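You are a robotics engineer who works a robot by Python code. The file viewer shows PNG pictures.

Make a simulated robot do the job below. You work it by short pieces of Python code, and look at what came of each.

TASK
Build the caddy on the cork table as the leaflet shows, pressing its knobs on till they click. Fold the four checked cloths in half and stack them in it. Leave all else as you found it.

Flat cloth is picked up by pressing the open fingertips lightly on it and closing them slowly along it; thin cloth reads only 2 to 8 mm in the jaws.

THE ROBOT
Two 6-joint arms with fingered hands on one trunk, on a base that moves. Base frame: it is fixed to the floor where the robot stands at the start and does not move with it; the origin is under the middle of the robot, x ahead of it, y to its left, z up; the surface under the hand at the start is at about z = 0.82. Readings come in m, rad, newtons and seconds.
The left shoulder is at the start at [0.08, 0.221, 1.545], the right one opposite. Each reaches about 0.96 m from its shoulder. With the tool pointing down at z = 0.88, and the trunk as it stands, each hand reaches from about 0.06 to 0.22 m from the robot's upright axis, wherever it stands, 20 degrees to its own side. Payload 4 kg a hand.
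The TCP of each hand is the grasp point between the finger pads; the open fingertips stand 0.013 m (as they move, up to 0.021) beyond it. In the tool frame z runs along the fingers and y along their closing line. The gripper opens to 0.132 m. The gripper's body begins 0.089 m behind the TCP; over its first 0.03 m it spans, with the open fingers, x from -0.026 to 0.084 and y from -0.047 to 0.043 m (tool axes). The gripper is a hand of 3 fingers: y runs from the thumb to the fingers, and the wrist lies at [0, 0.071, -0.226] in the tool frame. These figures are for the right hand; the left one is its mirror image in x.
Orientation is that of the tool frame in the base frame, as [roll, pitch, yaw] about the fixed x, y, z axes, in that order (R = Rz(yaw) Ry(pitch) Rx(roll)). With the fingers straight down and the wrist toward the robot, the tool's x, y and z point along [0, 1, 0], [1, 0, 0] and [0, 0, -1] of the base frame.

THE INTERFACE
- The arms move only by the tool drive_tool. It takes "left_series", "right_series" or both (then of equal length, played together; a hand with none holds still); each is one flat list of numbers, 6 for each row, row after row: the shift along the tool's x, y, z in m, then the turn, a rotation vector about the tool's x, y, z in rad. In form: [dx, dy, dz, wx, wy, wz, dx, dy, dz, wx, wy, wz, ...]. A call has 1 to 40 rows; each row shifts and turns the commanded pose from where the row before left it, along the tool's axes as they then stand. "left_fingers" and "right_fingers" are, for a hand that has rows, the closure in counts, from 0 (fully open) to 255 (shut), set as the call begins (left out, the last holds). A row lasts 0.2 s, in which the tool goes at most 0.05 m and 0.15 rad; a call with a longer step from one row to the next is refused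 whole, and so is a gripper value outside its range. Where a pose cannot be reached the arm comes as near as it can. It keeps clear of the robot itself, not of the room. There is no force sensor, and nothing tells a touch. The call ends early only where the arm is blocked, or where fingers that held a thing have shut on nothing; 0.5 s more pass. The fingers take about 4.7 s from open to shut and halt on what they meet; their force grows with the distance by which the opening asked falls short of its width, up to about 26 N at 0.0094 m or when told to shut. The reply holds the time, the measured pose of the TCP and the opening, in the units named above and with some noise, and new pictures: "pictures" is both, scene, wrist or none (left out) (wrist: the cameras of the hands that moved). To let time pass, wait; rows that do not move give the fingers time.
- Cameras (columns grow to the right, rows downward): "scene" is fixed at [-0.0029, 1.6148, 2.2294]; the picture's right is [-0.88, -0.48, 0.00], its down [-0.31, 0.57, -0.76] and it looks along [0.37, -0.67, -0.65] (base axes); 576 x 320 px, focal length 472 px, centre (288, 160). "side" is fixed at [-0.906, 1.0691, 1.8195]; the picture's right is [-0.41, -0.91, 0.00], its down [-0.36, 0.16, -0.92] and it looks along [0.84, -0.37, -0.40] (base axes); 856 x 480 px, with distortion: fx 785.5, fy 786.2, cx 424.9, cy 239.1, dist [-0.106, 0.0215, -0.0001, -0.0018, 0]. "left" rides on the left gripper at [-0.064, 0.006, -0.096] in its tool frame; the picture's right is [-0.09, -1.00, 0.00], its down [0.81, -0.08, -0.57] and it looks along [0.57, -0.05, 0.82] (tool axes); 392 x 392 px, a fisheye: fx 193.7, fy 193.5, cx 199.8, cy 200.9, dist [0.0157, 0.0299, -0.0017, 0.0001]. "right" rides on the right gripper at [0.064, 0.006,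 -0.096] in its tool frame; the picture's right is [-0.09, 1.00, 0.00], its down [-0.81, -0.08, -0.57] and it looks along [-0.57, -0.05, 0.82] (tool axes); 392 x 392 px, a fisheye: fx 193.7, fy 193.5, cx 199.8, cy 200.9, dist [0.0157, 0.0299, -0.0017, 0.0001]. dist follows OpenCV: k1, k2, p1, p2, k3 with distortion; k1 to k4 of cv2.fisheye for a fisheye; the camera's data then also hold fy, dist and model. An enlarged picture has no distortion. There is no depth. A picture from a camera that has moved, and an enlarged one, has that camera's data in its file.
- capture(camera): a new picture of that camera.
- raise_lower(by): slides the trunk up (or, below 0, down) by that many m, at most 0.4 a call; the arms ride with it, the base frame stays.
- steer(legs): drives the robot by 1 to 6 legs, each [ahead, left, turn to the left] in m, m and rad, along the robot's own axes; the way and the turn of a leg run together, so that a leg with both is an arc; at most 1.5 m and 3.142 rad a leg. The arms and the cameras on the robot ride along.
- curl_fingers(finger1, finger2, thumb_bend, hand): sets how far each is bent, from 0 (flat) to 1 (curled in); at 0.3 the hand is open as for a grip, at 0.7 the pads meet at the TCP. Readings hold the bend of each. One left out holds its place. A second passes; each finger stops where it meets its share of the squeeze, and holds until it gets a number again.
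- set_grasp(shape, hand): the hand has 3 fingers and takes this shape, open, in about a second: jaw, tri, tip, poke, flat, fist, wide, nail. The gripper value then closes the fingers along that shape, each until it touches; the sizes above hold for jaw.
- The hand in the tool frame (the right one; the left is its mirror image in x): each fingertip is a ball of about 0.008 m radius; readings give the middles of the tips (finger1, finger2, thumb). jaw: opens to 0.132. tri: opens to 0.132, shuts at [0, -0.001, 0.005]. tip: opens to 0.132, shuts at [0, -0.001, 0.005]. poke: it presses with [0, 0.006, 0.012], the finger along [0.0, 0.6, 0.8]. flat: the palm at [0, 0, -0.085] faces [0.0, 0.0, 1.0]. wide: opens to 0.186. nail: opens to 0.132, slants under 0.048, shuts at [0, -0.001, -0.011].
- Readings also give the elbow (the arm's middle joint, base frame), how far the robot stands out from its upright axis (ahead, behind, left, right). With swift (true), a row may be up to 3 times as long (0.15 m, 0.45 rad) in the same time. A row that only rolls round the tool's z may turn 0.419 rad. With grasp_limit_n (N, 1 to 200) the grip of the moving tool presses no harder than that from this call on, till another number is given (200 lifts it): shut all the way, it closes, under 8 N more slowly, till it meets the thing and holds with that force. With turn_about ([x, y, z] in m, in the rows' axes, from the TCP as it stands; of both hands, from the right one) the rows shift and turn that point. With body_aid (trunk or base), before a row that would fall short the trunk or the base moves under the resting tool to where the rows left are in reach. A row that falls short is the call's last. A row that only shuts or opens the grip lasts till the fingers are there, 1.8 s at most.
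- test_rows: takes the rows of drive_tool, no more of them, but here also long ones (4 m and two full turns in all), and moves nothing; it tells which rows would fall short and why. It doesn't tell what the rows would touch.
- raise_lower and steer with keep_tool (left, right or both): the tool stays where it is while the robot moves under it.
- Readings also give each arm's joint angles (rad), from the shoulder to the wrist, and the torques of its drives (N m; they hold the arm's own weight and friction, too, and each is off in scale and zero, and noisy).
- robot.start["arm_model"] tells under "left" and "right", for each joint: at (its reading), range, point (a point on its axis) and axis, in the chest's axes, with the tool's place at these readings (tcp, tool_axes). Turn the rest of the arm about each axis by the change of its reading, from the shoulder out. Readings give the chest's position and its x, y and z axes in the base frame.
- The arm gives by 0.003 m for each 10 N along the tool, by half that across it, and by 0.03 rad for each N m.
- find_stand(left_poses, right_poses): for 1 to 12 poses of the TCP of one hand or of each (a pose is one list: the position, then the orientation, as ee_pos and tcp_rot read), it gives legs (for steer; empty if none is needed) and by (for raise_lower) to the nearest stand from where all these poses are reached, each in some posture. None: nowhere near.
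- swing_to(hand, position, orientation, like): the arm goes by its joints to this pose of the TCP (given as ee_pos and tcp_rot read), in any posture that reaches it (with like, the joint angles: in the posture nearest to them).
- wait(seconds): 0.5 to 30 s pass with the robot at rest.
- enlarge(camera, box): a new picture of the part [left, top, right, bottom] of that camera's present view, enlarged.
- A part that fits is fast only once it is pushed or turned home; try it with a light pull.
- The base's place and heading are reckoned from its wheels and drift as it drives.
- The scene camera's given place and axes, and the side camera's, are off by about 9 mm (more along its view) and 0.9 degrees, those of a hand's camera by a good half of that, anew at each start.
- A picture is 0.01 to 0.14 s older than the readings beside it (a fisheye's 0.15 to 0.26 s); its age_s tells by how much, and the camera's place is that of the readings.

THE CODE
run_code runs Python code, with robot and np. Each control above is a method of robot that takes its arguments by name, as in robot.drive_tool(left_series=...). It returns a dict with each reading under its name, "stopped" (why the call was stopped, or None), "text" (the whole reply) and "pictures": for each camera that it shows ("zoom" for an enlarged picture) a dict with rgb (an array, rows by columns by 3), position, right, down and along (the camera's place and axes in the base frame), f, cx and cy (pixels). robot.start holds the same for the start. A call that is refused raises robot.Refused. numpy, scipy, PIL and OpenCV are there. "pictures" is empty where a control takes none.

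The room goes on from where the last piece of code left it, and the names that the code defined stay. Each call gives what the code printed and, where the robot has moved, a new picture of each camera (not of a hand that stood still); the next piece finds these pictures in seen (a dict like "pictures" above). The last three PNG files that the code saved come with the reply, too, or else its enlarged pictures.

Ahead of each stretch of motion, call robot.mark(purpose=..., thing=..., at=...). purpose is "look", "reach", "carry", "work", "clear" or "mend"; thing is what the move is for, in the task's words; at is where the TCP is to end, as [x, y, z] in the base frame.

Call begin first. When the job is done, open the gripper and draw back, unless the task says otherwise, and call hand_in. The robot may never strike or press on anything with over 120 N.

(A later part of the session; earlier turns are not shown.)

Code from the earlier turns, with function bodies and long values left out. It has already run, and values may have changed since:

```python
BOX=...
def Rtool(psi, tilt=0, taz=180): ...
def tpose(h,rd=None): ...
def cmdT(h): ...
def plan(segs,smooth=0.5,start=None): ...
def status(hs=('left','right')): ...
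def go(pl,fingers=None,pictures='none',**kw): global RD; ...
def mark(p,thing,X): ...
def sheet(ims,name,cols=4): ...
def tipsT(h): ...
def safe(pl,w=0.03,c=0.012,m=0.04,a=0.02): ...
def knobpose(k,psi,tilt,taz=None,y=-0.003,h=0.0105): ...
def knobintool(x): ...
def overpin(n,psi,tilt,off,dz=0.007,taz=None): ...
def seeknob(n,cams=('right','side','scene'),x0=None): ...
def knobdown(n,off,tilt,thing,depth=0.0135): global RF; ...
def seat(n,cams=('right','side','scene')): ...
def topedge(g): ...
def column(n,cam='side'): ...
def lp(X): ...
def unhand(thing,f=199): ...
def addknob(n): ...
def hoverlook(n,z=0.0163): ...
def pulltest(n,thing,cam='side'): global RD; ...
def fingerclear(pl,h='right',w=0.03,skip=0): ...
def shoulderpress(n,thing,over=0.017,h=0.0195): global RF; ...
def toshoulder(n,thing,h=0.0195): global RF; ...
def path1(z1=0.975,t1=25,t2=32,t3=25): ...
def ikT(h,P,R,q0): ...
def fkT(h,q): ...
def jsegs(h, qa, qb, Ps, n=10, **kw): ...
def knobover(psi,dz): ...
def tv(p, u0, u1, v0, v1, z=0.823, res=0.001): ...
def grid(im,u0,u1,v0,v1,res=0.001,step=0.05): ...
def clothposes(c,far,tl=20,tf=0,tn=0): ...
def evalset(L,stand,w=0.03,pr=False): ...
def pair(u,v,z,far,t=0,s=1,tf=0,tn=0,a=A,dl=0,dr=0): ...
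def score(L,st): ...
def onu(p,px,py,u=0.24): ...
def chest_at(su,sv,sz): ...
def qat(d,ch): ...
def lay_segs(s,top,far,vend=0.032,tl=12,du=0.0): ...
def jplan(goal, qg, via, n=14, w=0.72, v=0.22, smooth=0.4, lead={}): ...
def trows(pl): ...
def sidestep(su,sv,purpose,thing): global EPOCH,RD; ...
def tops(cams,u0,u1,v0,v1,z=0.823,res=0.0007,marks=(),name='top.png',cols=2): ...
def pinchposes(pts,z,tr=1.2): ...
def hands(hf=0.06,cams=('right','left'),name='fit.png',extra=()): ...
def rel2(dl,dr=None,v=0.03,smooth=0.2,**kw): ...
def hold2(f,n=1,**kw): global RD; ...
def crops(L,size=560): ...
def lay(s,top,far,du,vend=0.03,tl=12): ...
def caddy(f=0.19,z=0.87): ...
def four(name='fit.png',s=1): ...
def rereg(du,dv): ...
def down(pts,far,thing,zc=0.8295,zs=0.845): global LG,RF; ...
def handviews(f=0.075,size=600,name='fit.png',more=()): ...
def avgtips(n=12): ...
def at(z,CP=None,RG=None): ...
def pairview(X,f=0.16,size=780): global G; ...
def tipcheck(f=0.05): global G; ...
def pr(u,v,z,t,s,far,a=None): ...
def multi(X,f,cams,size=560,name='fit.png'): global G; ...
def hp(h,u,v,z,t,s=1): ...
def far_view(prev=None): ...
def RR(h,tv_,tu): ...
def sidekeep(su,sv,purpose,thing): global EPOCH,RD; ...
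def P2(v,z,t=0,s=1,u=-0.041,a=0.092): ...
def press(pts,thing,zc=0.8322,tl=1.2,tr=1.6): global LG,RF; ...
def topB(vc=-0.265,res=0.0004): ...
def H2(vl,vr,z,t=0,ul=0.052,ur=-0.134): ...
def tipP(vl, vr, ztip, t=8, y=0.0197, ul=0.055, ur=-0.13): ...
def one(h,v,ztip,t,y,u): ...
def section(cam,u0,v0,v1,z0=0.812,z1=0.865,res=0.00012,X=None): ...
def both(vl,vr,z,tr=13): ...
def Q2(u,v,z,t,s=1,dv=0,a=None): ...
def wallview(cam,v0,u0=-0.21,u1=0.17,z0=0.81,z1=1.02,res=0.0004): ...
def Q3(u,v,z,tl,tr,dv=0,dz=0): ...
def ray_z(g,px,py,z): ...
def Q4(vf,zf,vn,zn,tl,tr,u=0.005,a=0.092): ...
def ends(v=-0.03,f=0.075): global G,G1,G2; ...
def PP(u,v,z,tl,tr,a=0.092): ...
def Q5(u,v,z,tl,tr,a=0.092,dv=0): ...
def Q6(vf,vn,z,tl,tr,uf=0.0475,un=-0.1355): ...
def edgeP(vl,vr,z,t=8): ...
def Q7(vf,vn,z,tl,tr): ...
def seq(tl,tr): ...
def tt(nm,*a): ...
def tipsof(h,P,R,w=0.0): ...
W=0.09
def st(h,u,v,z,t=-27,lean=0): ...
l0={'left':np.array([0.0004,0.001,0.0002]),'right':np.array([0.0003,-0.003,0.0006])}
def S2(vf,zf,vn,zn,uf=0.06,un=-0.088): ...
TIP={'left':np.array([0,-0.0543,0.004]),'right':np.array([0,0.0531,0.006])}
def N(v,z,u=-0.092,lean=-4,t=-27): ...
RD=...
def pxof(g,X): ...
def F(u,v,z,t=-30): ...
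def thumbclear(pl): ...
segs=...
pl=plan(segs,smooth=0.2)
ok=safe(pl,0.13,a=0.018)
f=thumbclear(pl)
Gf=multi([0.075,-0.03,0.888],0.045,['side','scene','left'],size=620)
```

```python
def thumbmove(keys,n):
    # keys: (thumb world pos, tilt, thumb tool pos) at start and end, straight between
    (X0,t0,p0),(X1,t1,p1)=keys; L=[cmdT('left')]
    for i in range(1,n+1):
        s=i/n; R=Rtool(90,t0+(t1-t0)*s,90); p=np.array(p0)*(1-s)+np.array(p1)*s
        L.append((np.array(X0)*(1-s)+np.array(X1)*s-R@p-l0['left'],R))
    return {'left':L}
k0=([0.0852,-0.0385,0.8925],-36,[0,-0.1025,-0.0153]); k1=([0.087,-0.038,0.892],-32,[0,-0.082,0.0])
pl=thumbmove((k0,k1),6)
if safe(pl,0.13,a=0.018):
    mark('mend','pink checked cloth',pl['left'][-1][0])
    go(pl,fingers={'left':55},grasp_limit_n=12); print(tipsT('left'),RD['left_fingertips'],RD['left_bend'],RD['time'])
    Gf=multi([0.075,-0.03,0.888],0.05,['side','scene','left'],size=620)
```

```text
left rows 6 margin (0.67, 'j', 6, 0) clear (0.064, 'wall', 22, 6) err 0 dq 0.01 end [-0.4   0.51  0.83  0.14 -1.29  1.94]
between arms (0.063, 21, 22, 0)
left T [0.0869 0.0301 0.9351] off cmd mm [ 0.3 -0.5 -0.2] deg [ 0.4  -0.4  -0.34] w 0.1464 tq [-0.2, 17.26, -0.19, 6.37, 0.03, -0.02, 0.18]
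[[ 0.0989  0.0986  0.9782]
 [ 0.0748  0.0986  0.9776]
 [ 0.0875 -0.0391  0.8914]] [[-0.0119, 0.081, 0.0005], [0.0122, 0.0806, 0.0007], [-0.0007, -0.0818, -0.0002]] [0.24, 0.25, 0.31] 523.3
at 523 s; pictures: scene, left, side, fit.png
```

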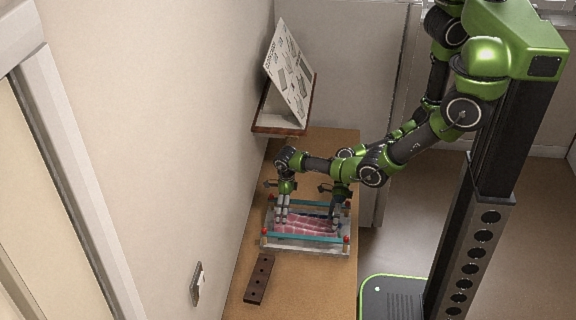

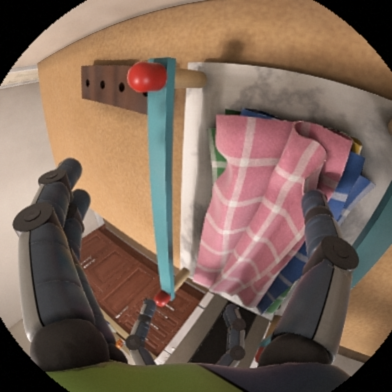

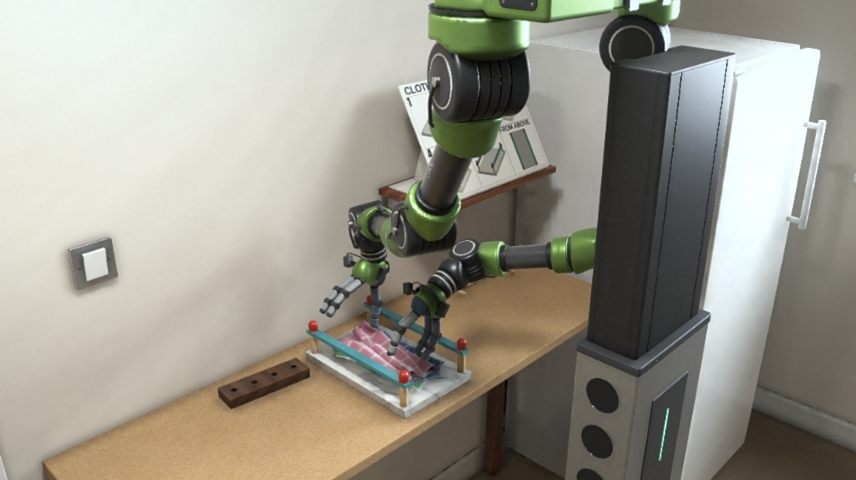

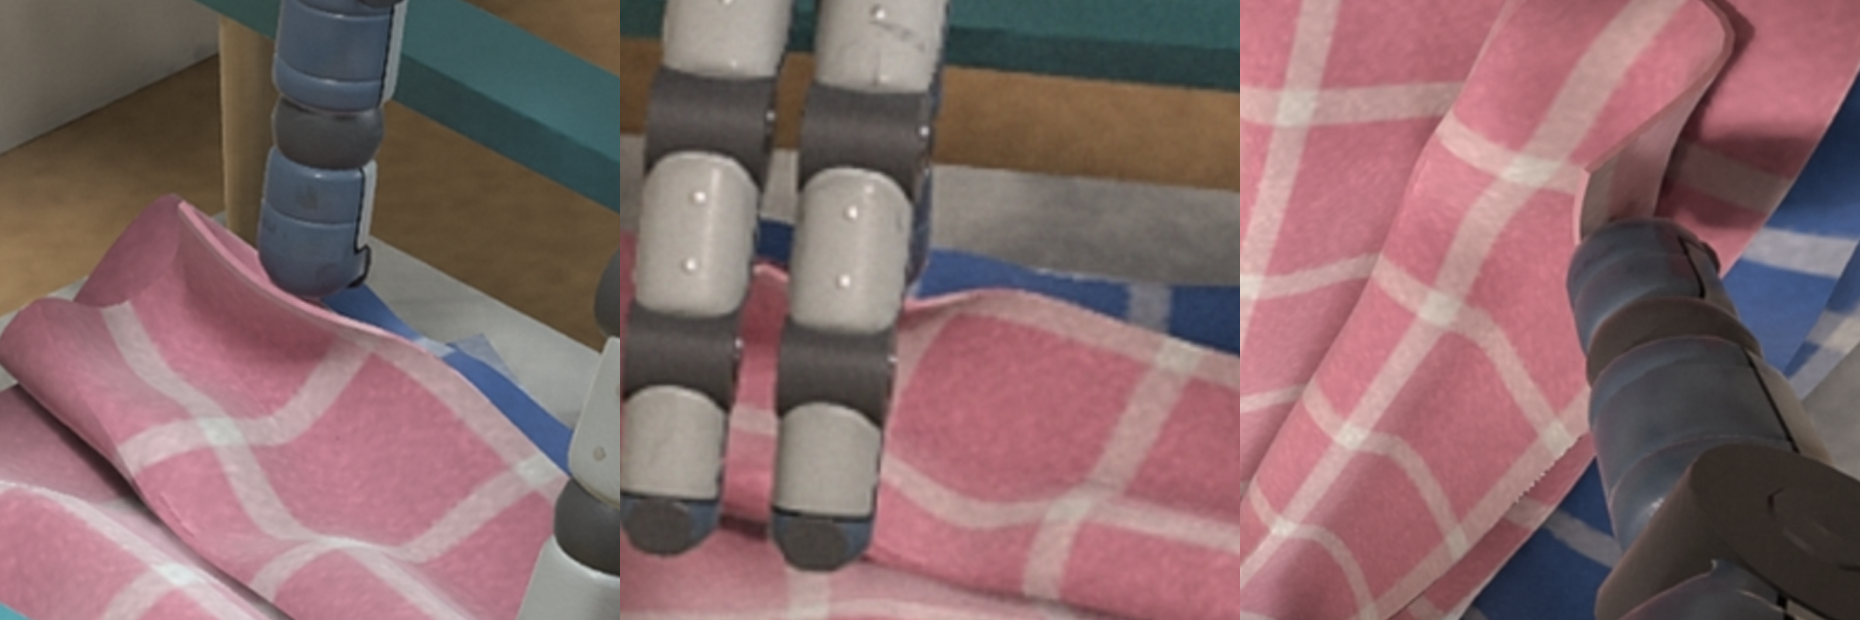

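```python
def thumbpath(keys):
    # keys: list of (row, thumb world pos, tilt, thumb tool pos)
    r=[k[0] for k in keys]; L=[cmdT('left')]
    for i in range(1,r[-1]+1):
        X=np.array([np.interp(i,r,[k[1][j] for k in keys]) for j in range(3)]); t=np.interp(i,r,[k[2] for k in keys]); p=np.array([np.interp(i,r,[k[3][j] for k in keys]) for j in range(3)])
        R=Rtool(90,t,90); L.append((X-R@p-l0['left'],R))
    return {'left':L}
l0['left']=np.array([0.0005,-0.0006,-0.0002])
keys=[(0,[0.0875,-0.039,0.8914],-32,[0,-0.0818,0]),(2,[0.089,-0.044,0.890],-29,[0,-0.073,0.004]),(5,[0.093,-0.0465,0.883],-24,[0,-0.061,0.005]),(7,[0.093,-0.045,0.8825],-21,[0,-0.054,0.005])]
pl=thumbpath(keys); f=fingerclear({'left':pl['left'][-1:]},'left',0.091)
if safe(pl,0.13,a=0.018) and f>0.003:
    mark('mend','pink checked cloth',pl['left'][-1][0])
    go(pl,fingers={'left':130},grasp_limit_n=12); print(tipsT('left'),RD['left_fingertips'],RD['left_bend'],RD['time'])
    Gf=multi([0.075,-0.03,0.888],0.05,['side','scene','left'],size=620)
```

```text
fingers to caddy (0.006, 'railR', 0)
left rows 7 margin (0.67, 'j', 4, 6) clear (0.058, 'postH1', 19, 7) err 0 dq 0.03 end [-0.36  0.55  0.71  0.34 -1.15  1.81]
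between arms (0.063, 21, 22, 0)
left T [0.0932 0.0041 0.9068] off cmd mm [ 0.7 -0.1  0.1] deg [ 0.18 -0.17 -0.23] w 0.0902 tq [-0.12, 18.86, -1.0, 5.66, 0.29, 0.09, 0.15]
[[ 0.105   0.0557  0.9215]
 [ 0.0815  0.0567  0.9211]
 [ 0.0928 -0.0457  0.8828]] [[-0.0117, 0.0535, 0.005], [0.0118, 0.0542, 0.0056], [0.0002, -0.0551, 0.0044]] [0.43, 0.42, 0.43] 525.5
at 525 s; pictures: scene, left, side, fit.png
```

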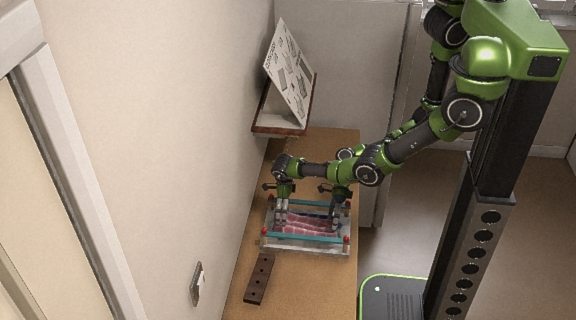

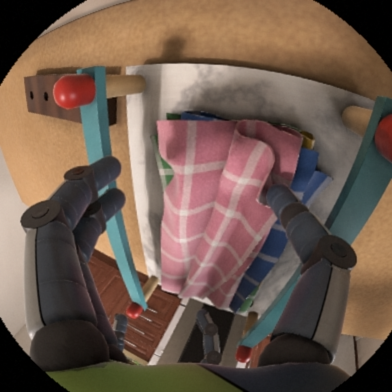

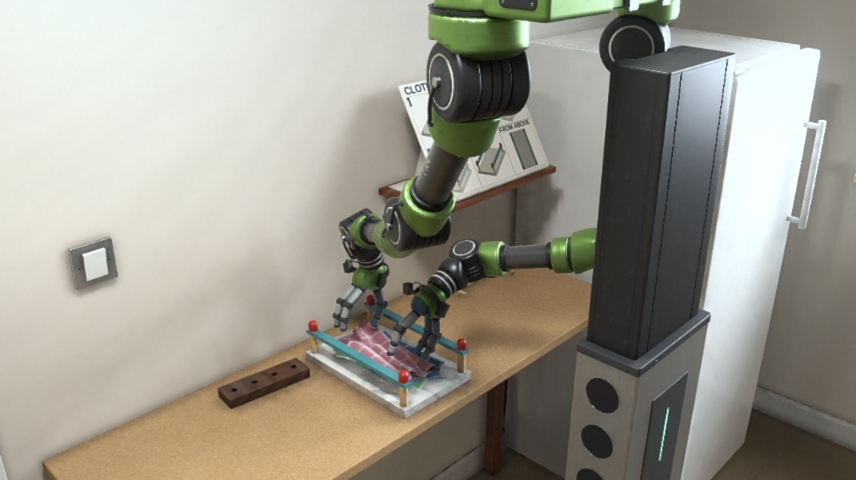

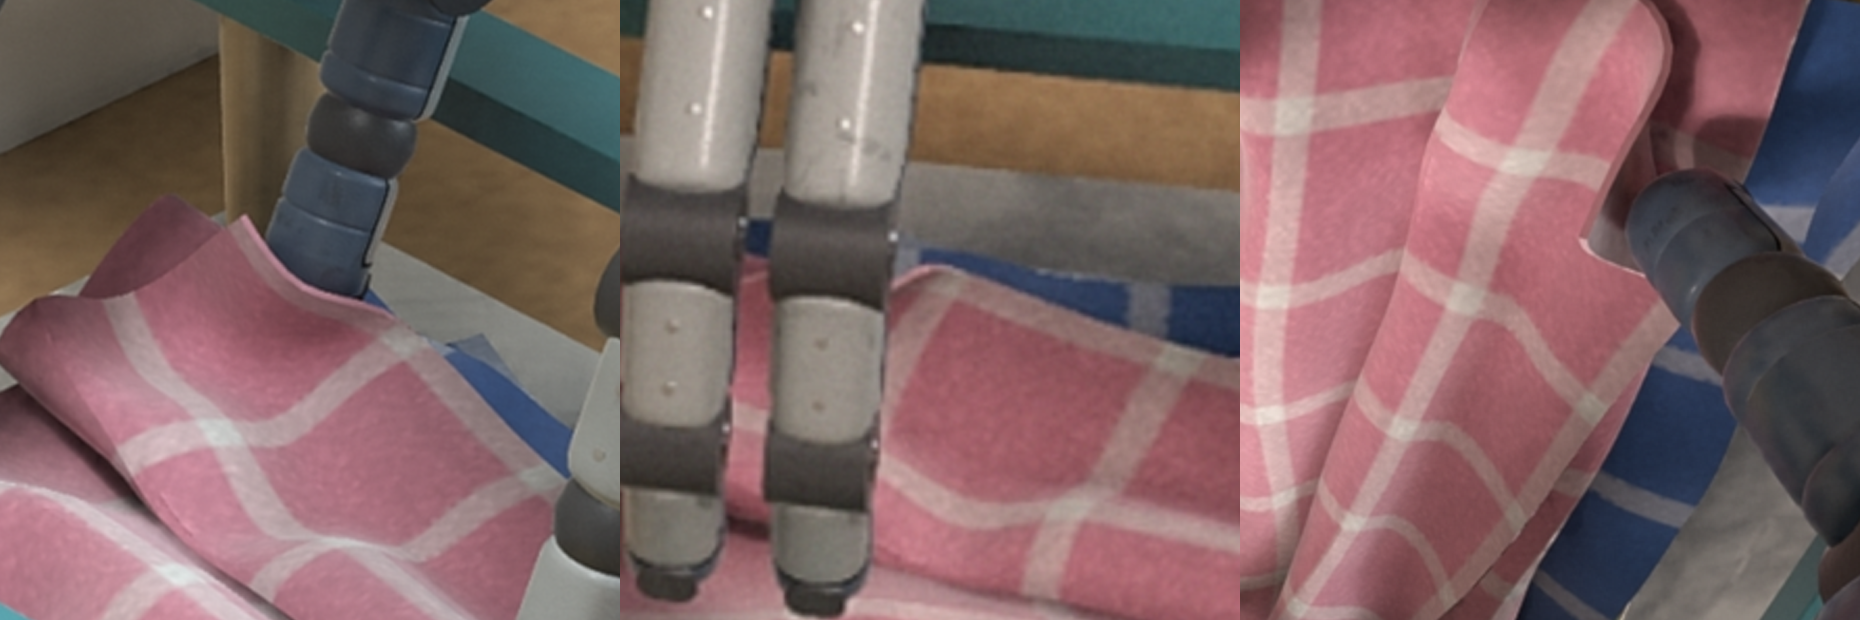

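```python
keys=[(0,[0.0928,-0.0457,0.8828],-21,[0,-0.0551,0.0044]),(5,[0.091,-0.042,0.8835],-13,[0,-0.036,0.004]),(11,[0.090,-0.037,0.884],-6,[0,-0.012,0.004]),(12,[0.090,-0.036,0.884],-6,[0,-0.009,0.004])]
pl=thumbpath(keys); fs=[]
for i in range(0,13,2): fs.append(fingerclear({'left':[pl['left'][i]]},'left',max(0.002,0.091*(1-i/11.5))))
if safe(pl,0.05,a=0.018) and min(fs)>0.003:
    mark('mend','pink checked cloth',pl['left'][-1][0])
    go(pl,fingers={'left':255},grasp_limit_n=12); print(tipsT('left'),RD['left_fingertips'],RD['left_bend'],RD['time'])
    Gf=multi([0.085,-0.03,0.888],0.05,['side','scene','left'],size=620)
```

```text
fingers to caddy (0.006, 'railR', 0)
fingers to caddy (0.007, 'railR', 0)
fingers to caddy (0.007, 'railR', 0)
fingers to caddy (0.007, 'railR', 0)
fingers to caddy (0.007, 'railR', 0)
fingers to caddy (0.007, 'railR', 0)
fingers to caddy (0.005, 'railR', 0)
left rows 12 margin (0.62, 'j', 4, 12) clear (0.054, 'postH1', 19, 12) err 0 dq 0.03 end [-0.31  0.54  0.66  0.65 -1.09  1.6 ]
between arms (0.068, 21, 22, 2)
left T [ 0.09   -0.0272  0.8881] off cmd mm [ 0.5 -0.4 -1. ] deg [ 0.22 -0.4  -0.17] w 0.0132 tq [0.3, 17.64, -0.59, 5.99, 0.45, 0.08, 0.08]
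[[ 0.1015 -0.0115  0.8848]
 [ 0.0774 -0.0114  0.8837]
 [ 0.09   -0.0422  0.882 ]] [[-0.0114, 0.0153, 0.0051], [0.0127, 0.0153, 0.006], [0.0, -0.0155, 0.0044]] [0.66, 0.66, 0.66] 528.4
at 529 s; pictures: scene, left, side, fit.png
```

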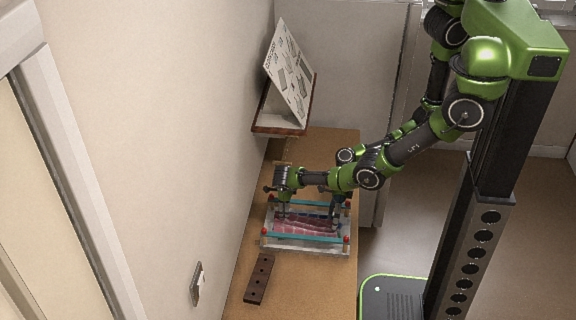

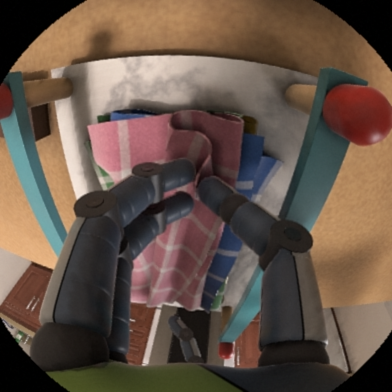

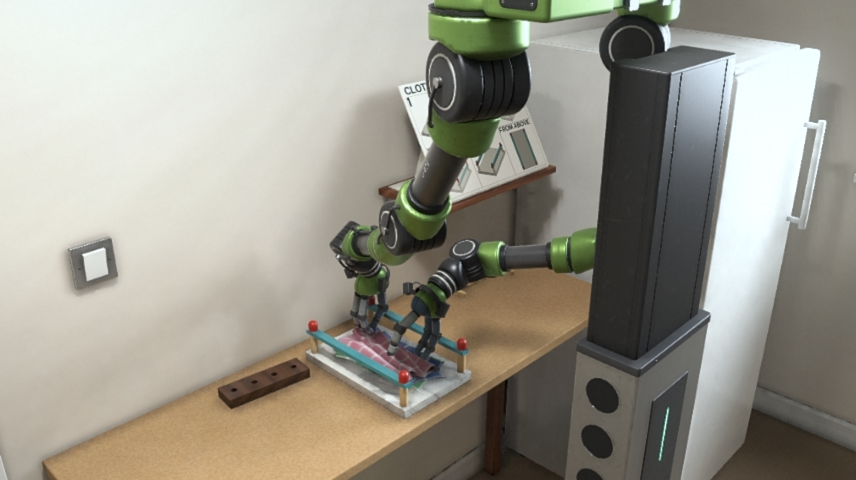

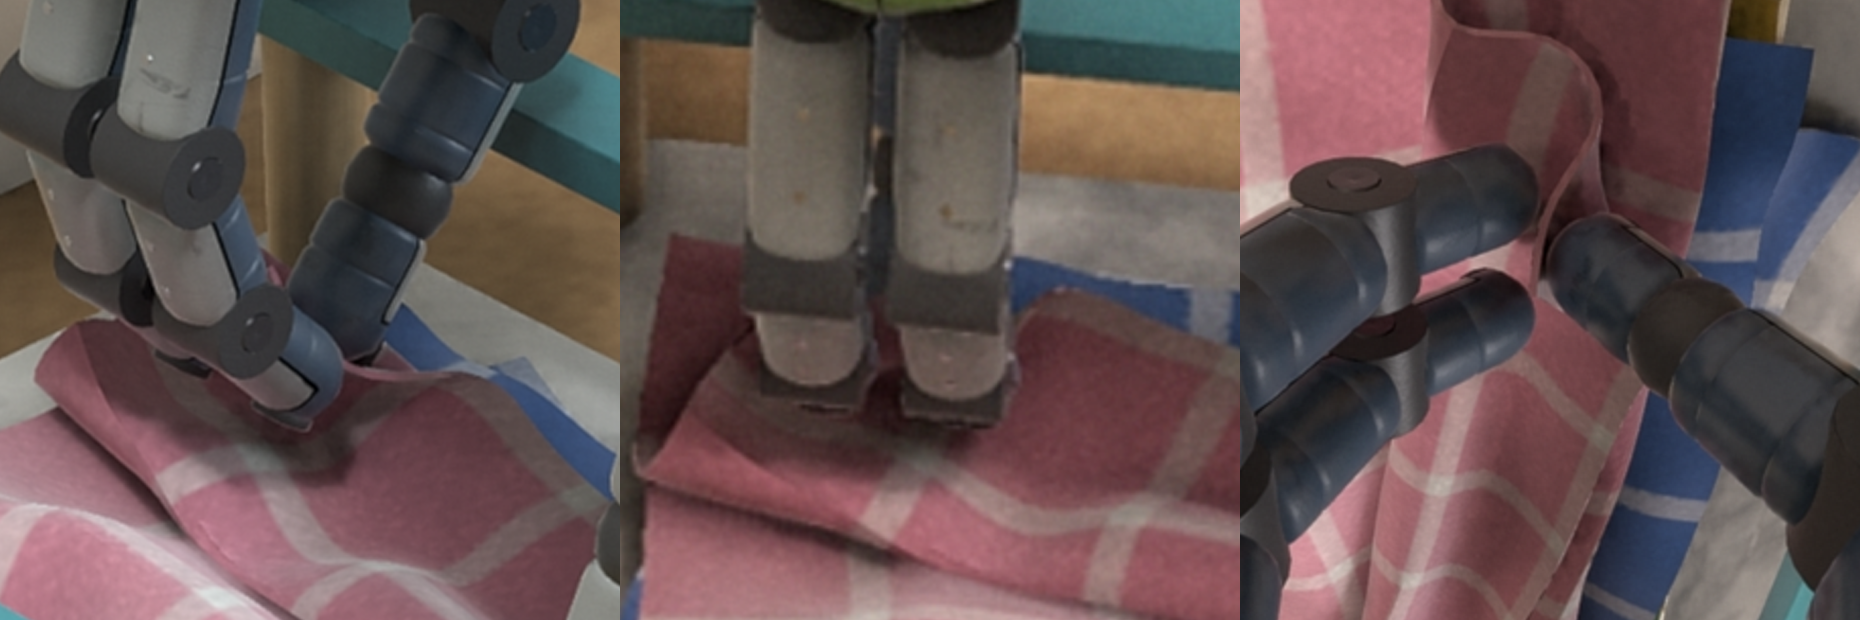

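```python
mark('mend','pink checked cloth',tpose('left')[0])
RD=robot.drive_tool(left_series=[0.]*6,left_fingers=255,grasp_limit_n=12,pictures='none'); status(['left']); print(RD['left_fingertips'],RD['stopped'])
def LP(u,v,z,t): return {'left':(np.array([u,v,z])-l0['left'],Rtool(90,t,90))}
segs=[dict(**LP(0.094,-0.022,0.915,-4),**N(-0.028,0.893,u=-0.088,lean=-5),v=0.04),dict(**LP(0.105,0.0,0.938,0),**N(-0.031,0.885,u=-0.084,lean=-3),v=0.04)]
pl=plan(segs,smooth=0.4)
ok=safe(pl,0.09,a=0.018); f1=fingerclear(pl,'right',W); f2=fingerclear(pl,'left',0.003)
if ok and min(f1,f2)>0.003 and RD['left_width']<0.008:
    mark('mend','pink checked cloth',[0.105,0.0,0.938])
    go(pl); print(tipsT('right'))
    ends(0.0,0.085)
    tops(['left','right'],-0.17,0.17,-0.11,0.11,z=0.872,res=0.0003,cols=2)
```

```text
left T [ 0.0901 -0.0272  0.8883] off cmd mm [ 0.6 -0.3 -0.8] deg [ 0.11 -0.52 -0.23] w 0.0 tq [-0.08, 17.45, -0.87, 5.49, 0.4, -0.03, 0.05]
[[-0.0119, 0.0059, 0.0062], [0.0118, 0.0061, 0.0073], [0.0002, -0.0101, 0.0062]] None
left rows 10 margin (0.62, 'j', 4, 0) clear (0.046, 'wall', 22, 10) err 0 dq 0.05 end [-0.21  0.46  0.92  0.72 -1.29  1.6 ]
right rows 10 margin (0.86, 'j', 6, 9) clear (0.061, 'postH4', 18, 8) err 0 dq 0.02 end [-0.34 -0.05  1.36  1.24 -1.14  1.39]
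between arms (0.056, 21, 22, 4)
fingers to caddy (0.019, 'railR', 9)
fingers to caddy (0.005, 'railR', 0)
left T [0.1041 0.0006 0.9384] off cmd mm [-0.4 -0.   0.2] deg [ 0.09 -0.17 -0.17] w 0.0 tq [0.16, 17.41, -0.14, 6.06, 0.64, 0.11, -0.01]
right T [-0.0859  0.0139  0.9146] off cmd mm [-0.  -2.7  0.8] deg [-0.15 -0.15 -0.15] w 0.0898 tq [-1.18, 9.03, -0.37, 5.08, 0.71, 0.24, 0.06]
[[-0.0723 -0.0308  0.886 ]
 [-0.0963 -0.0309  0.8847]
 [-0.0865  0.0636  0.9358]]
at 532 s; pictures: scene, right, left, side, fit.png, top.png
```

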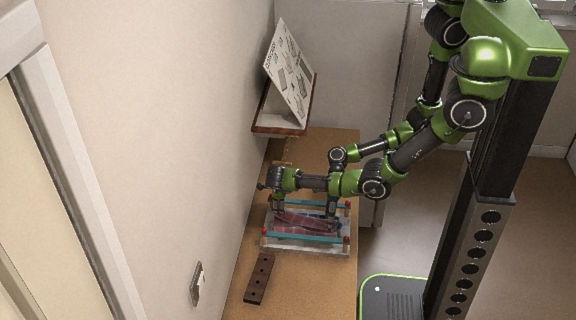

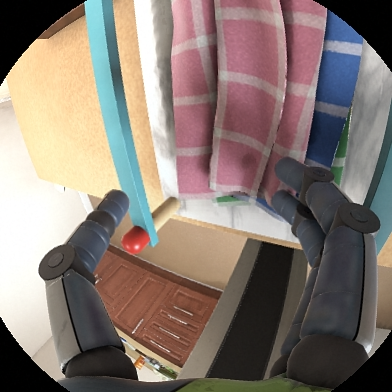

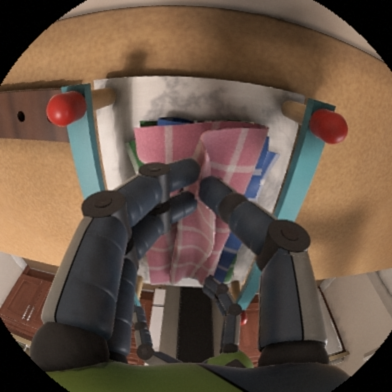

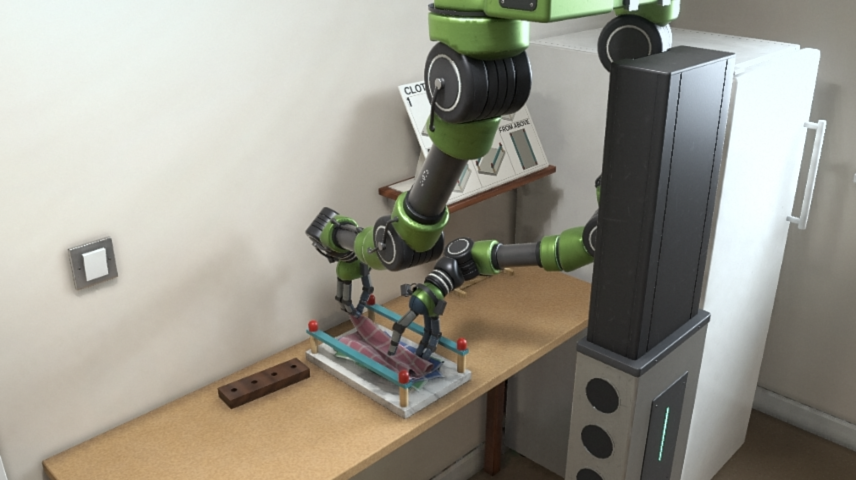

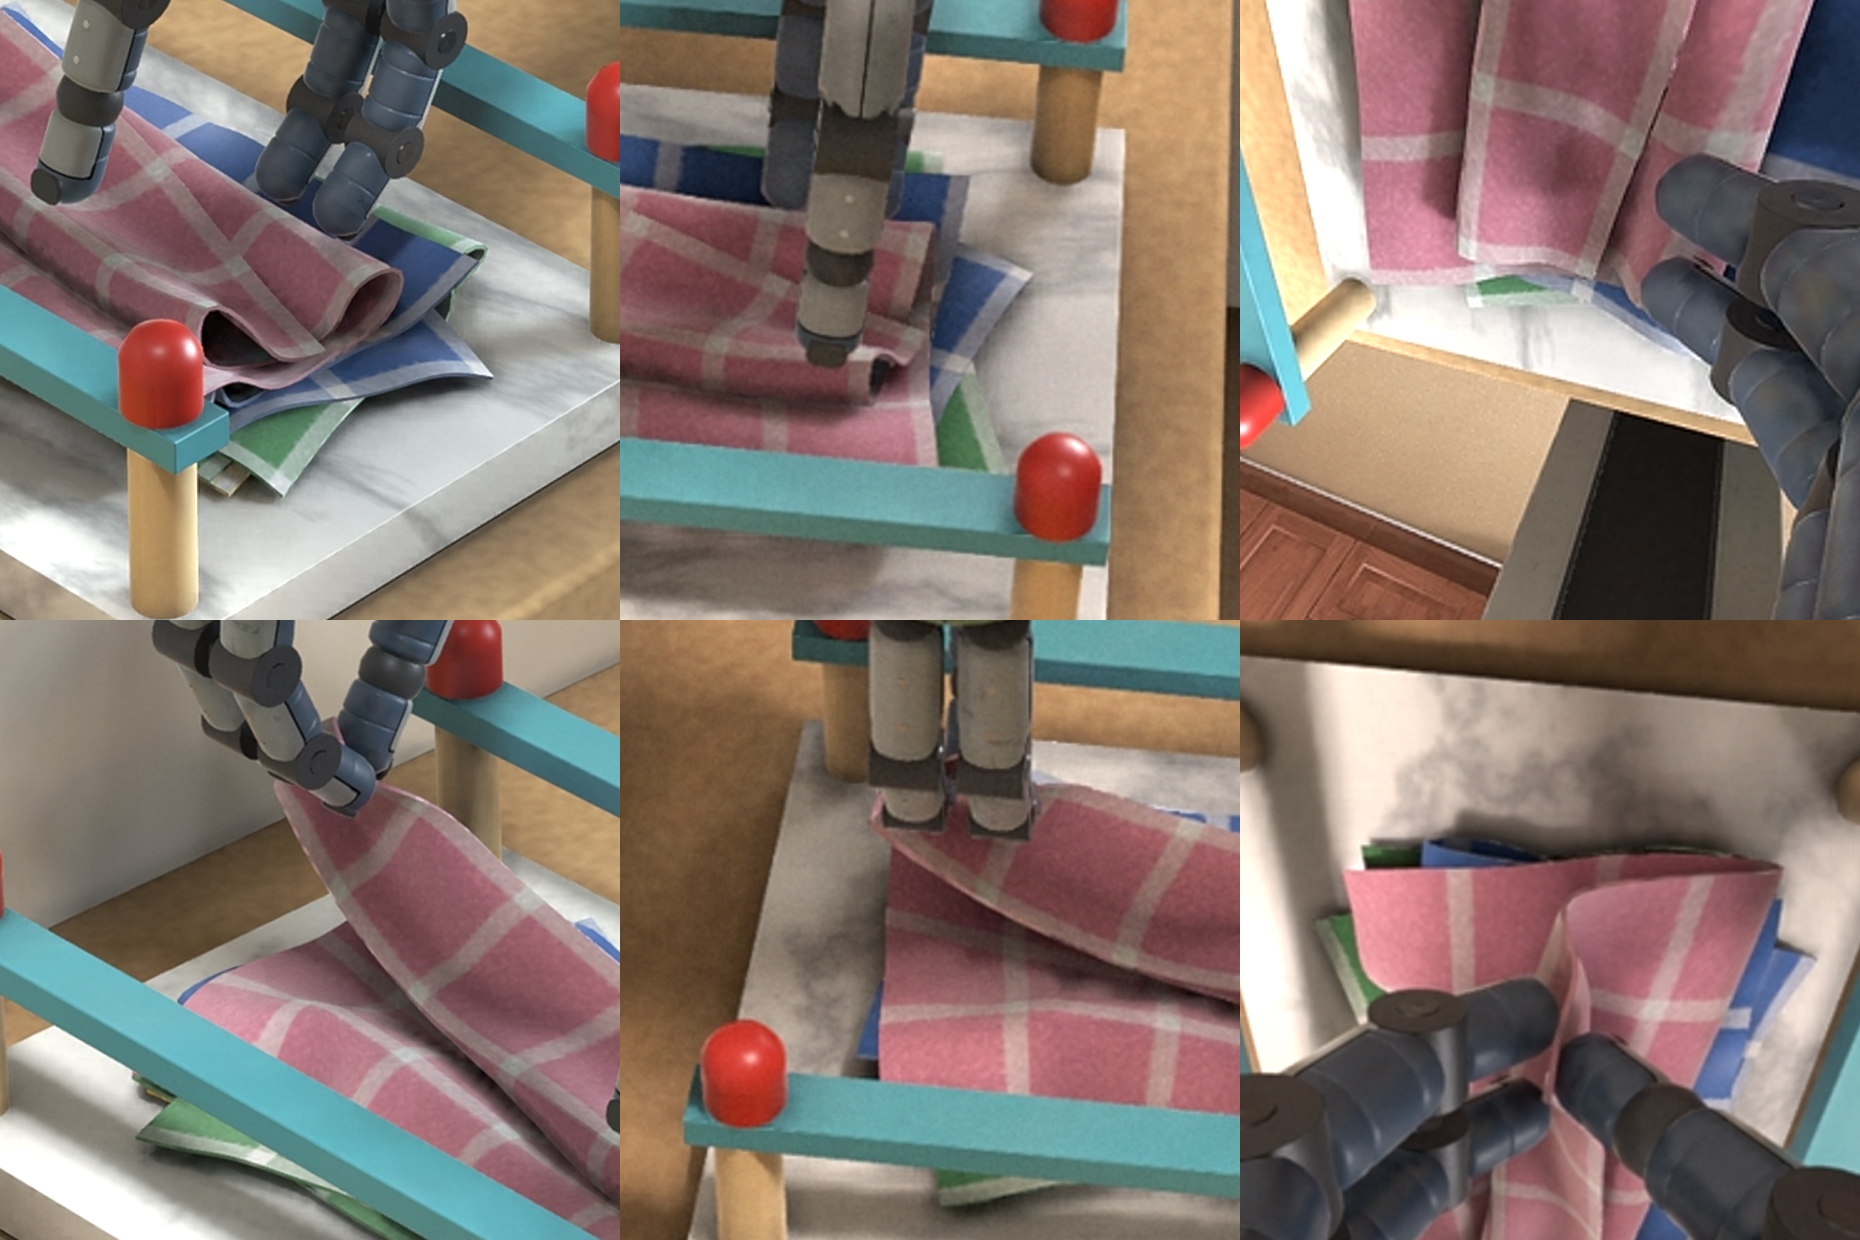

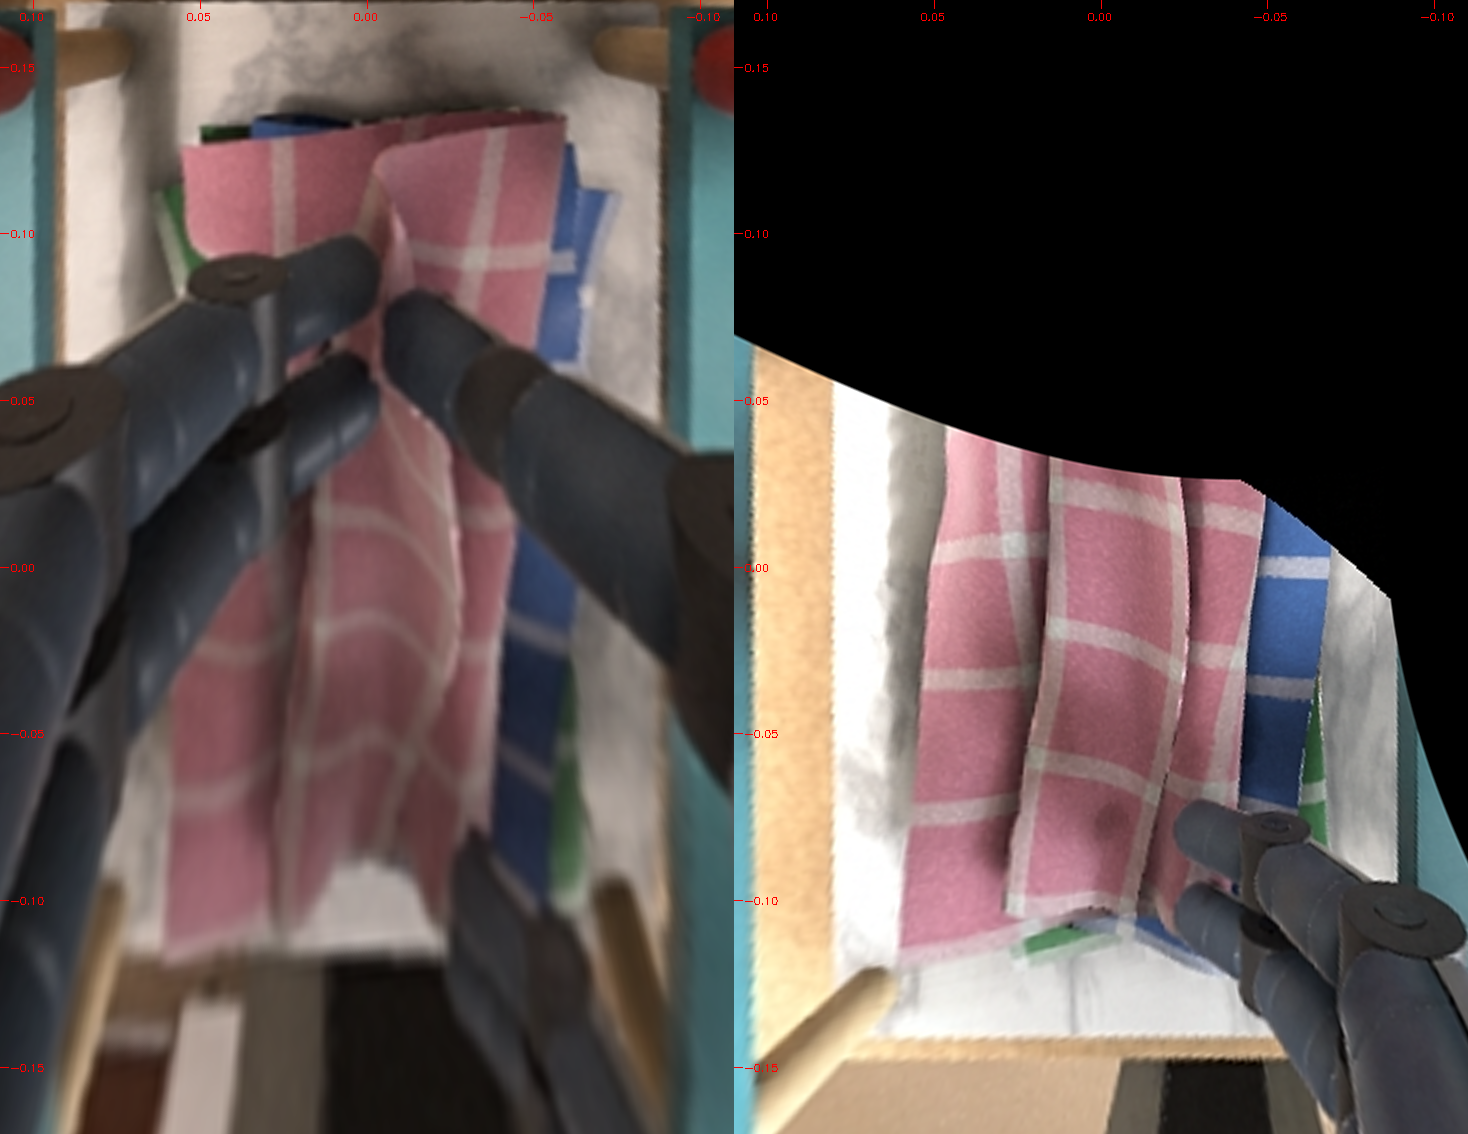

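```python
Gn=multi([-0.075,-0.01,0.872],0.05,['side','scene','right'],size=620); A1=[Gn[c]['rgb'] for c in Gn]
Gm=multi([0.01,-0.01,0.89],0.06,['side','scene','right'],size=620); A2=[Gm[c]['rgb'] for c in Gm]
sheet([np.clip(a.astype(float)*1.35,0,255).astype(np.uint8) for a in A1+A2],'fit.png',3)
```

```text
at 532 s; pictures: fit.png
```

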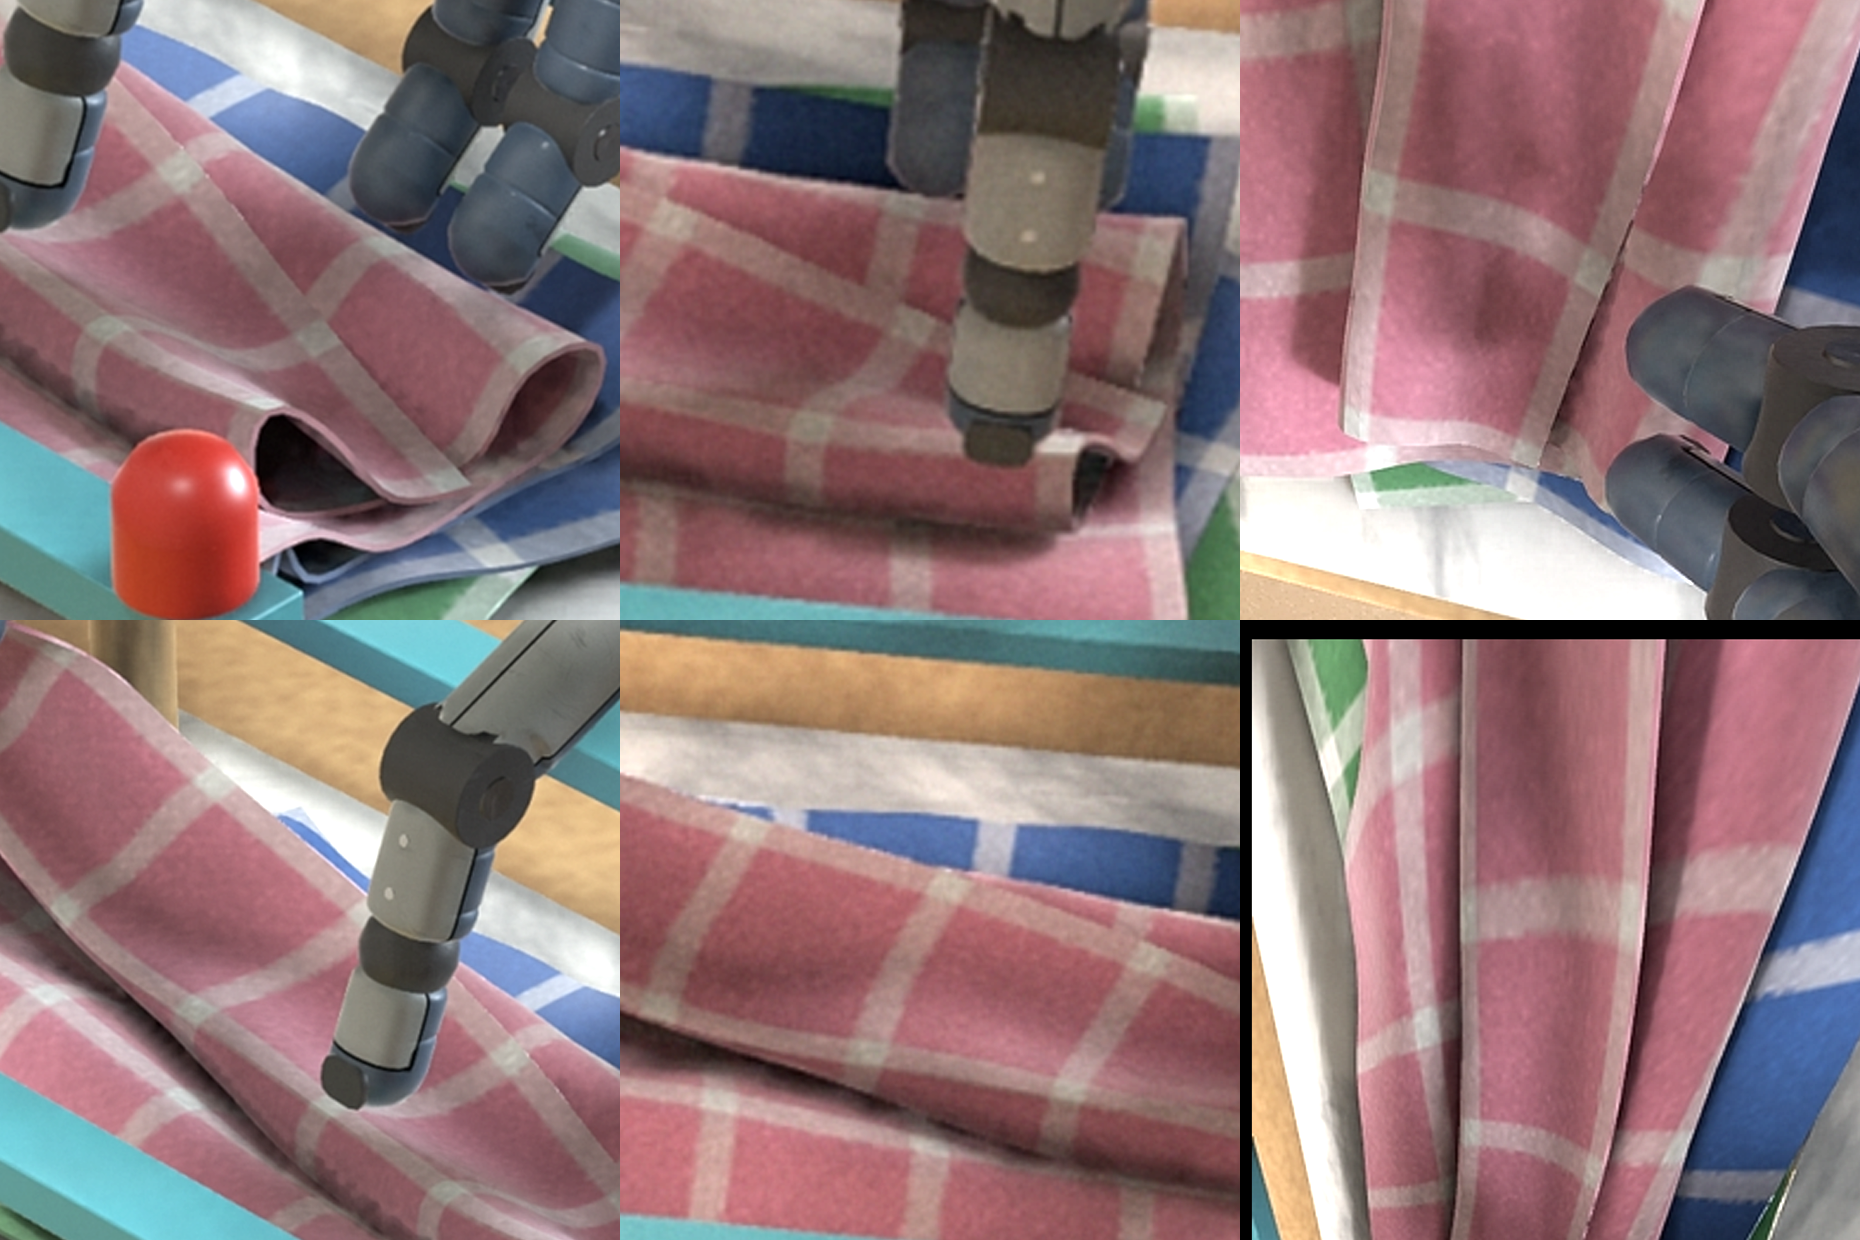

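```python
G=Gn
tt('near corner',('side',471,485),('scene',1166,403),('right',1538,466))
tt('edge l5',('side',322,338),('scene',918,326),('right',1596,275))
tt('edge l4',('side',187,175),('scene',666,210))
tt('s3 l5',('side',378,243),('scene',900,208),('right',1718,272))
tt('s3 edge',('side',530,350),('scene',1150,235))
tt('s5 l5',('side',105,328),('scene',810,425),('right',1380,190))
tt('s5 edge',('side',258,418),('scene',1075,440),('right',1352,420))
G=Gm; o=620
tt('edge l4',('side',517,1053-o),('scene',1147,957-o),('right',1590,1165-o))
tt('edge l3',('side',362,912-o),('scene',948,880-o),('right',1630,912-o))
tt('edge l2',('side',218,780-o),('scene',752,828-o))
tt('s5 l3',('side',192,1010-o),('scene',872,1055-o),('right',1468,915-o))
tt('bottom s1 l3',('side',180,1100-o),('scene',930,1145-o),('right',1428,1030-o))
tt('bottom s1 l2',('side',48,995-o),('scene',718,1100-o),('right',1408,740-o))
```

```text
near corner            [-0.1136 -0.0078  0.8574] [0.0001, 0.0003, 0.0003]
edge l5                [-0.0724 -0.0152  0.8627] [0.0004, 0.0007, 0.0006]
edge l4                [-0.0308 -0.0261  0.8716] [0.0005, 0.0005]
s3 l5                  [-0.068  -0.0329  0.8709] [0.0003, 0.0006, 0.0004]
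s3 edge                [-0.109  -0.0274  0.8732] [0.0017, 0.0017]
s5 l5                  [-0.0571  0.0183  0.8736] [0.0001, 0.0004, 0.0003]
s5 edge                [-0.0982  0.0231  0.8786] [0.0015, 0.0023, 0.001]
edge l4                [-0.0311 -0.0232  0.874 ] [0.0018, 0.0004, 0.002]
edge l3                [ 0.0086 -0.0235  0.8894] [0.0008, 0.0008, 0.0004]
edge l2                [ 0.0459 -0.0192  0.9047] [0.0003, 0.0003]
s5 l3                  [0.0201 0.0117 0.8773] [0.0003, 0.0012, 0.0011]
bottom s1 l3           [0.0065 0.0269 0.8696] [0.0007, 0.0006, 0.0004]
bottom s1 l2           [0.0476 0.025  0.8751] [0.0004, 0.0004, 0.0007]
at 532 s; pictures: none, as the robot has not moved
```

```python
segs=[dict(**LP(0.096,-0.002,0.968,3),**N(-0.040,0.8845,u=-0.052,lean=-5,t=-24),v=0.035)]
pl=plan(segs,smooth=0.4)
ok=safe(pl,0.09,a=0.015); f1=fingerclear(pl,'right',W)
if ok and f1>0.004:
    mark('mend','pink checked cloth',[0.096,-0.002,0.968])
    go(pl); print(tipsT('right'))
    Gn=multi([-0.06,-0.01,0.882],0.07,['side','scene','right'],size=620); A1=[Gn[c]['rgb'] for c in Gn]
    Gm=multi([0.06,-0.01,0.91],0.08,['side','scene','left'],size=620); A2=[Gm[c]['rgb'] for c in Gm]
    sheet([np.clip(a.astype(float)*1.35,0,255).astype(np.uint8) for a in A1+A2],'fit.png',3)
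```

```text
left rows 7 margin (0.63, 'j', 6, 6) clear (0.047, 'wall', 22, 0) err 0 dq 0.04 end [-0.19  0.4   1.09  0.75 -1.38  1.66]
right rows 7 margin (0.86, 'j', 6, 0) clear (0.061, 'postH4', 18, 0) err 0 dq 0.01 end [-0.32  0.01  1.31  1.18 -1.14  1.39]
between arms (0.059, 15, 22, 7)
fingers to caddy (0.013, 'railR', 6)
left T [ 0.0957 -0.0019  0.9683] off cmd mm [ 0.2 -0.5  0.1] deg [ 0.21 -0.52 -0.23] w 0.0 tq [0.19, 17.0, -0.89, 6.94, 0.59, -0.01, 0.16]
right T [-0.055   0.0063  0.9115] off cmd mm [-0.4 -2.8  0.6] deg [0.1  0.07 0.15] w 0.0898 tq [-0.97, 10.07, -0.37, 5.04, 0.5, 0.17, 0.06]
[[-0.0405 -0.0397  0.8855]
 [-0.0645 -0.0399  0.8835]
 [-0.0564  0.0569  0.9303]]
at 534 s; pictures: scene, right, left, side, fit.png
```

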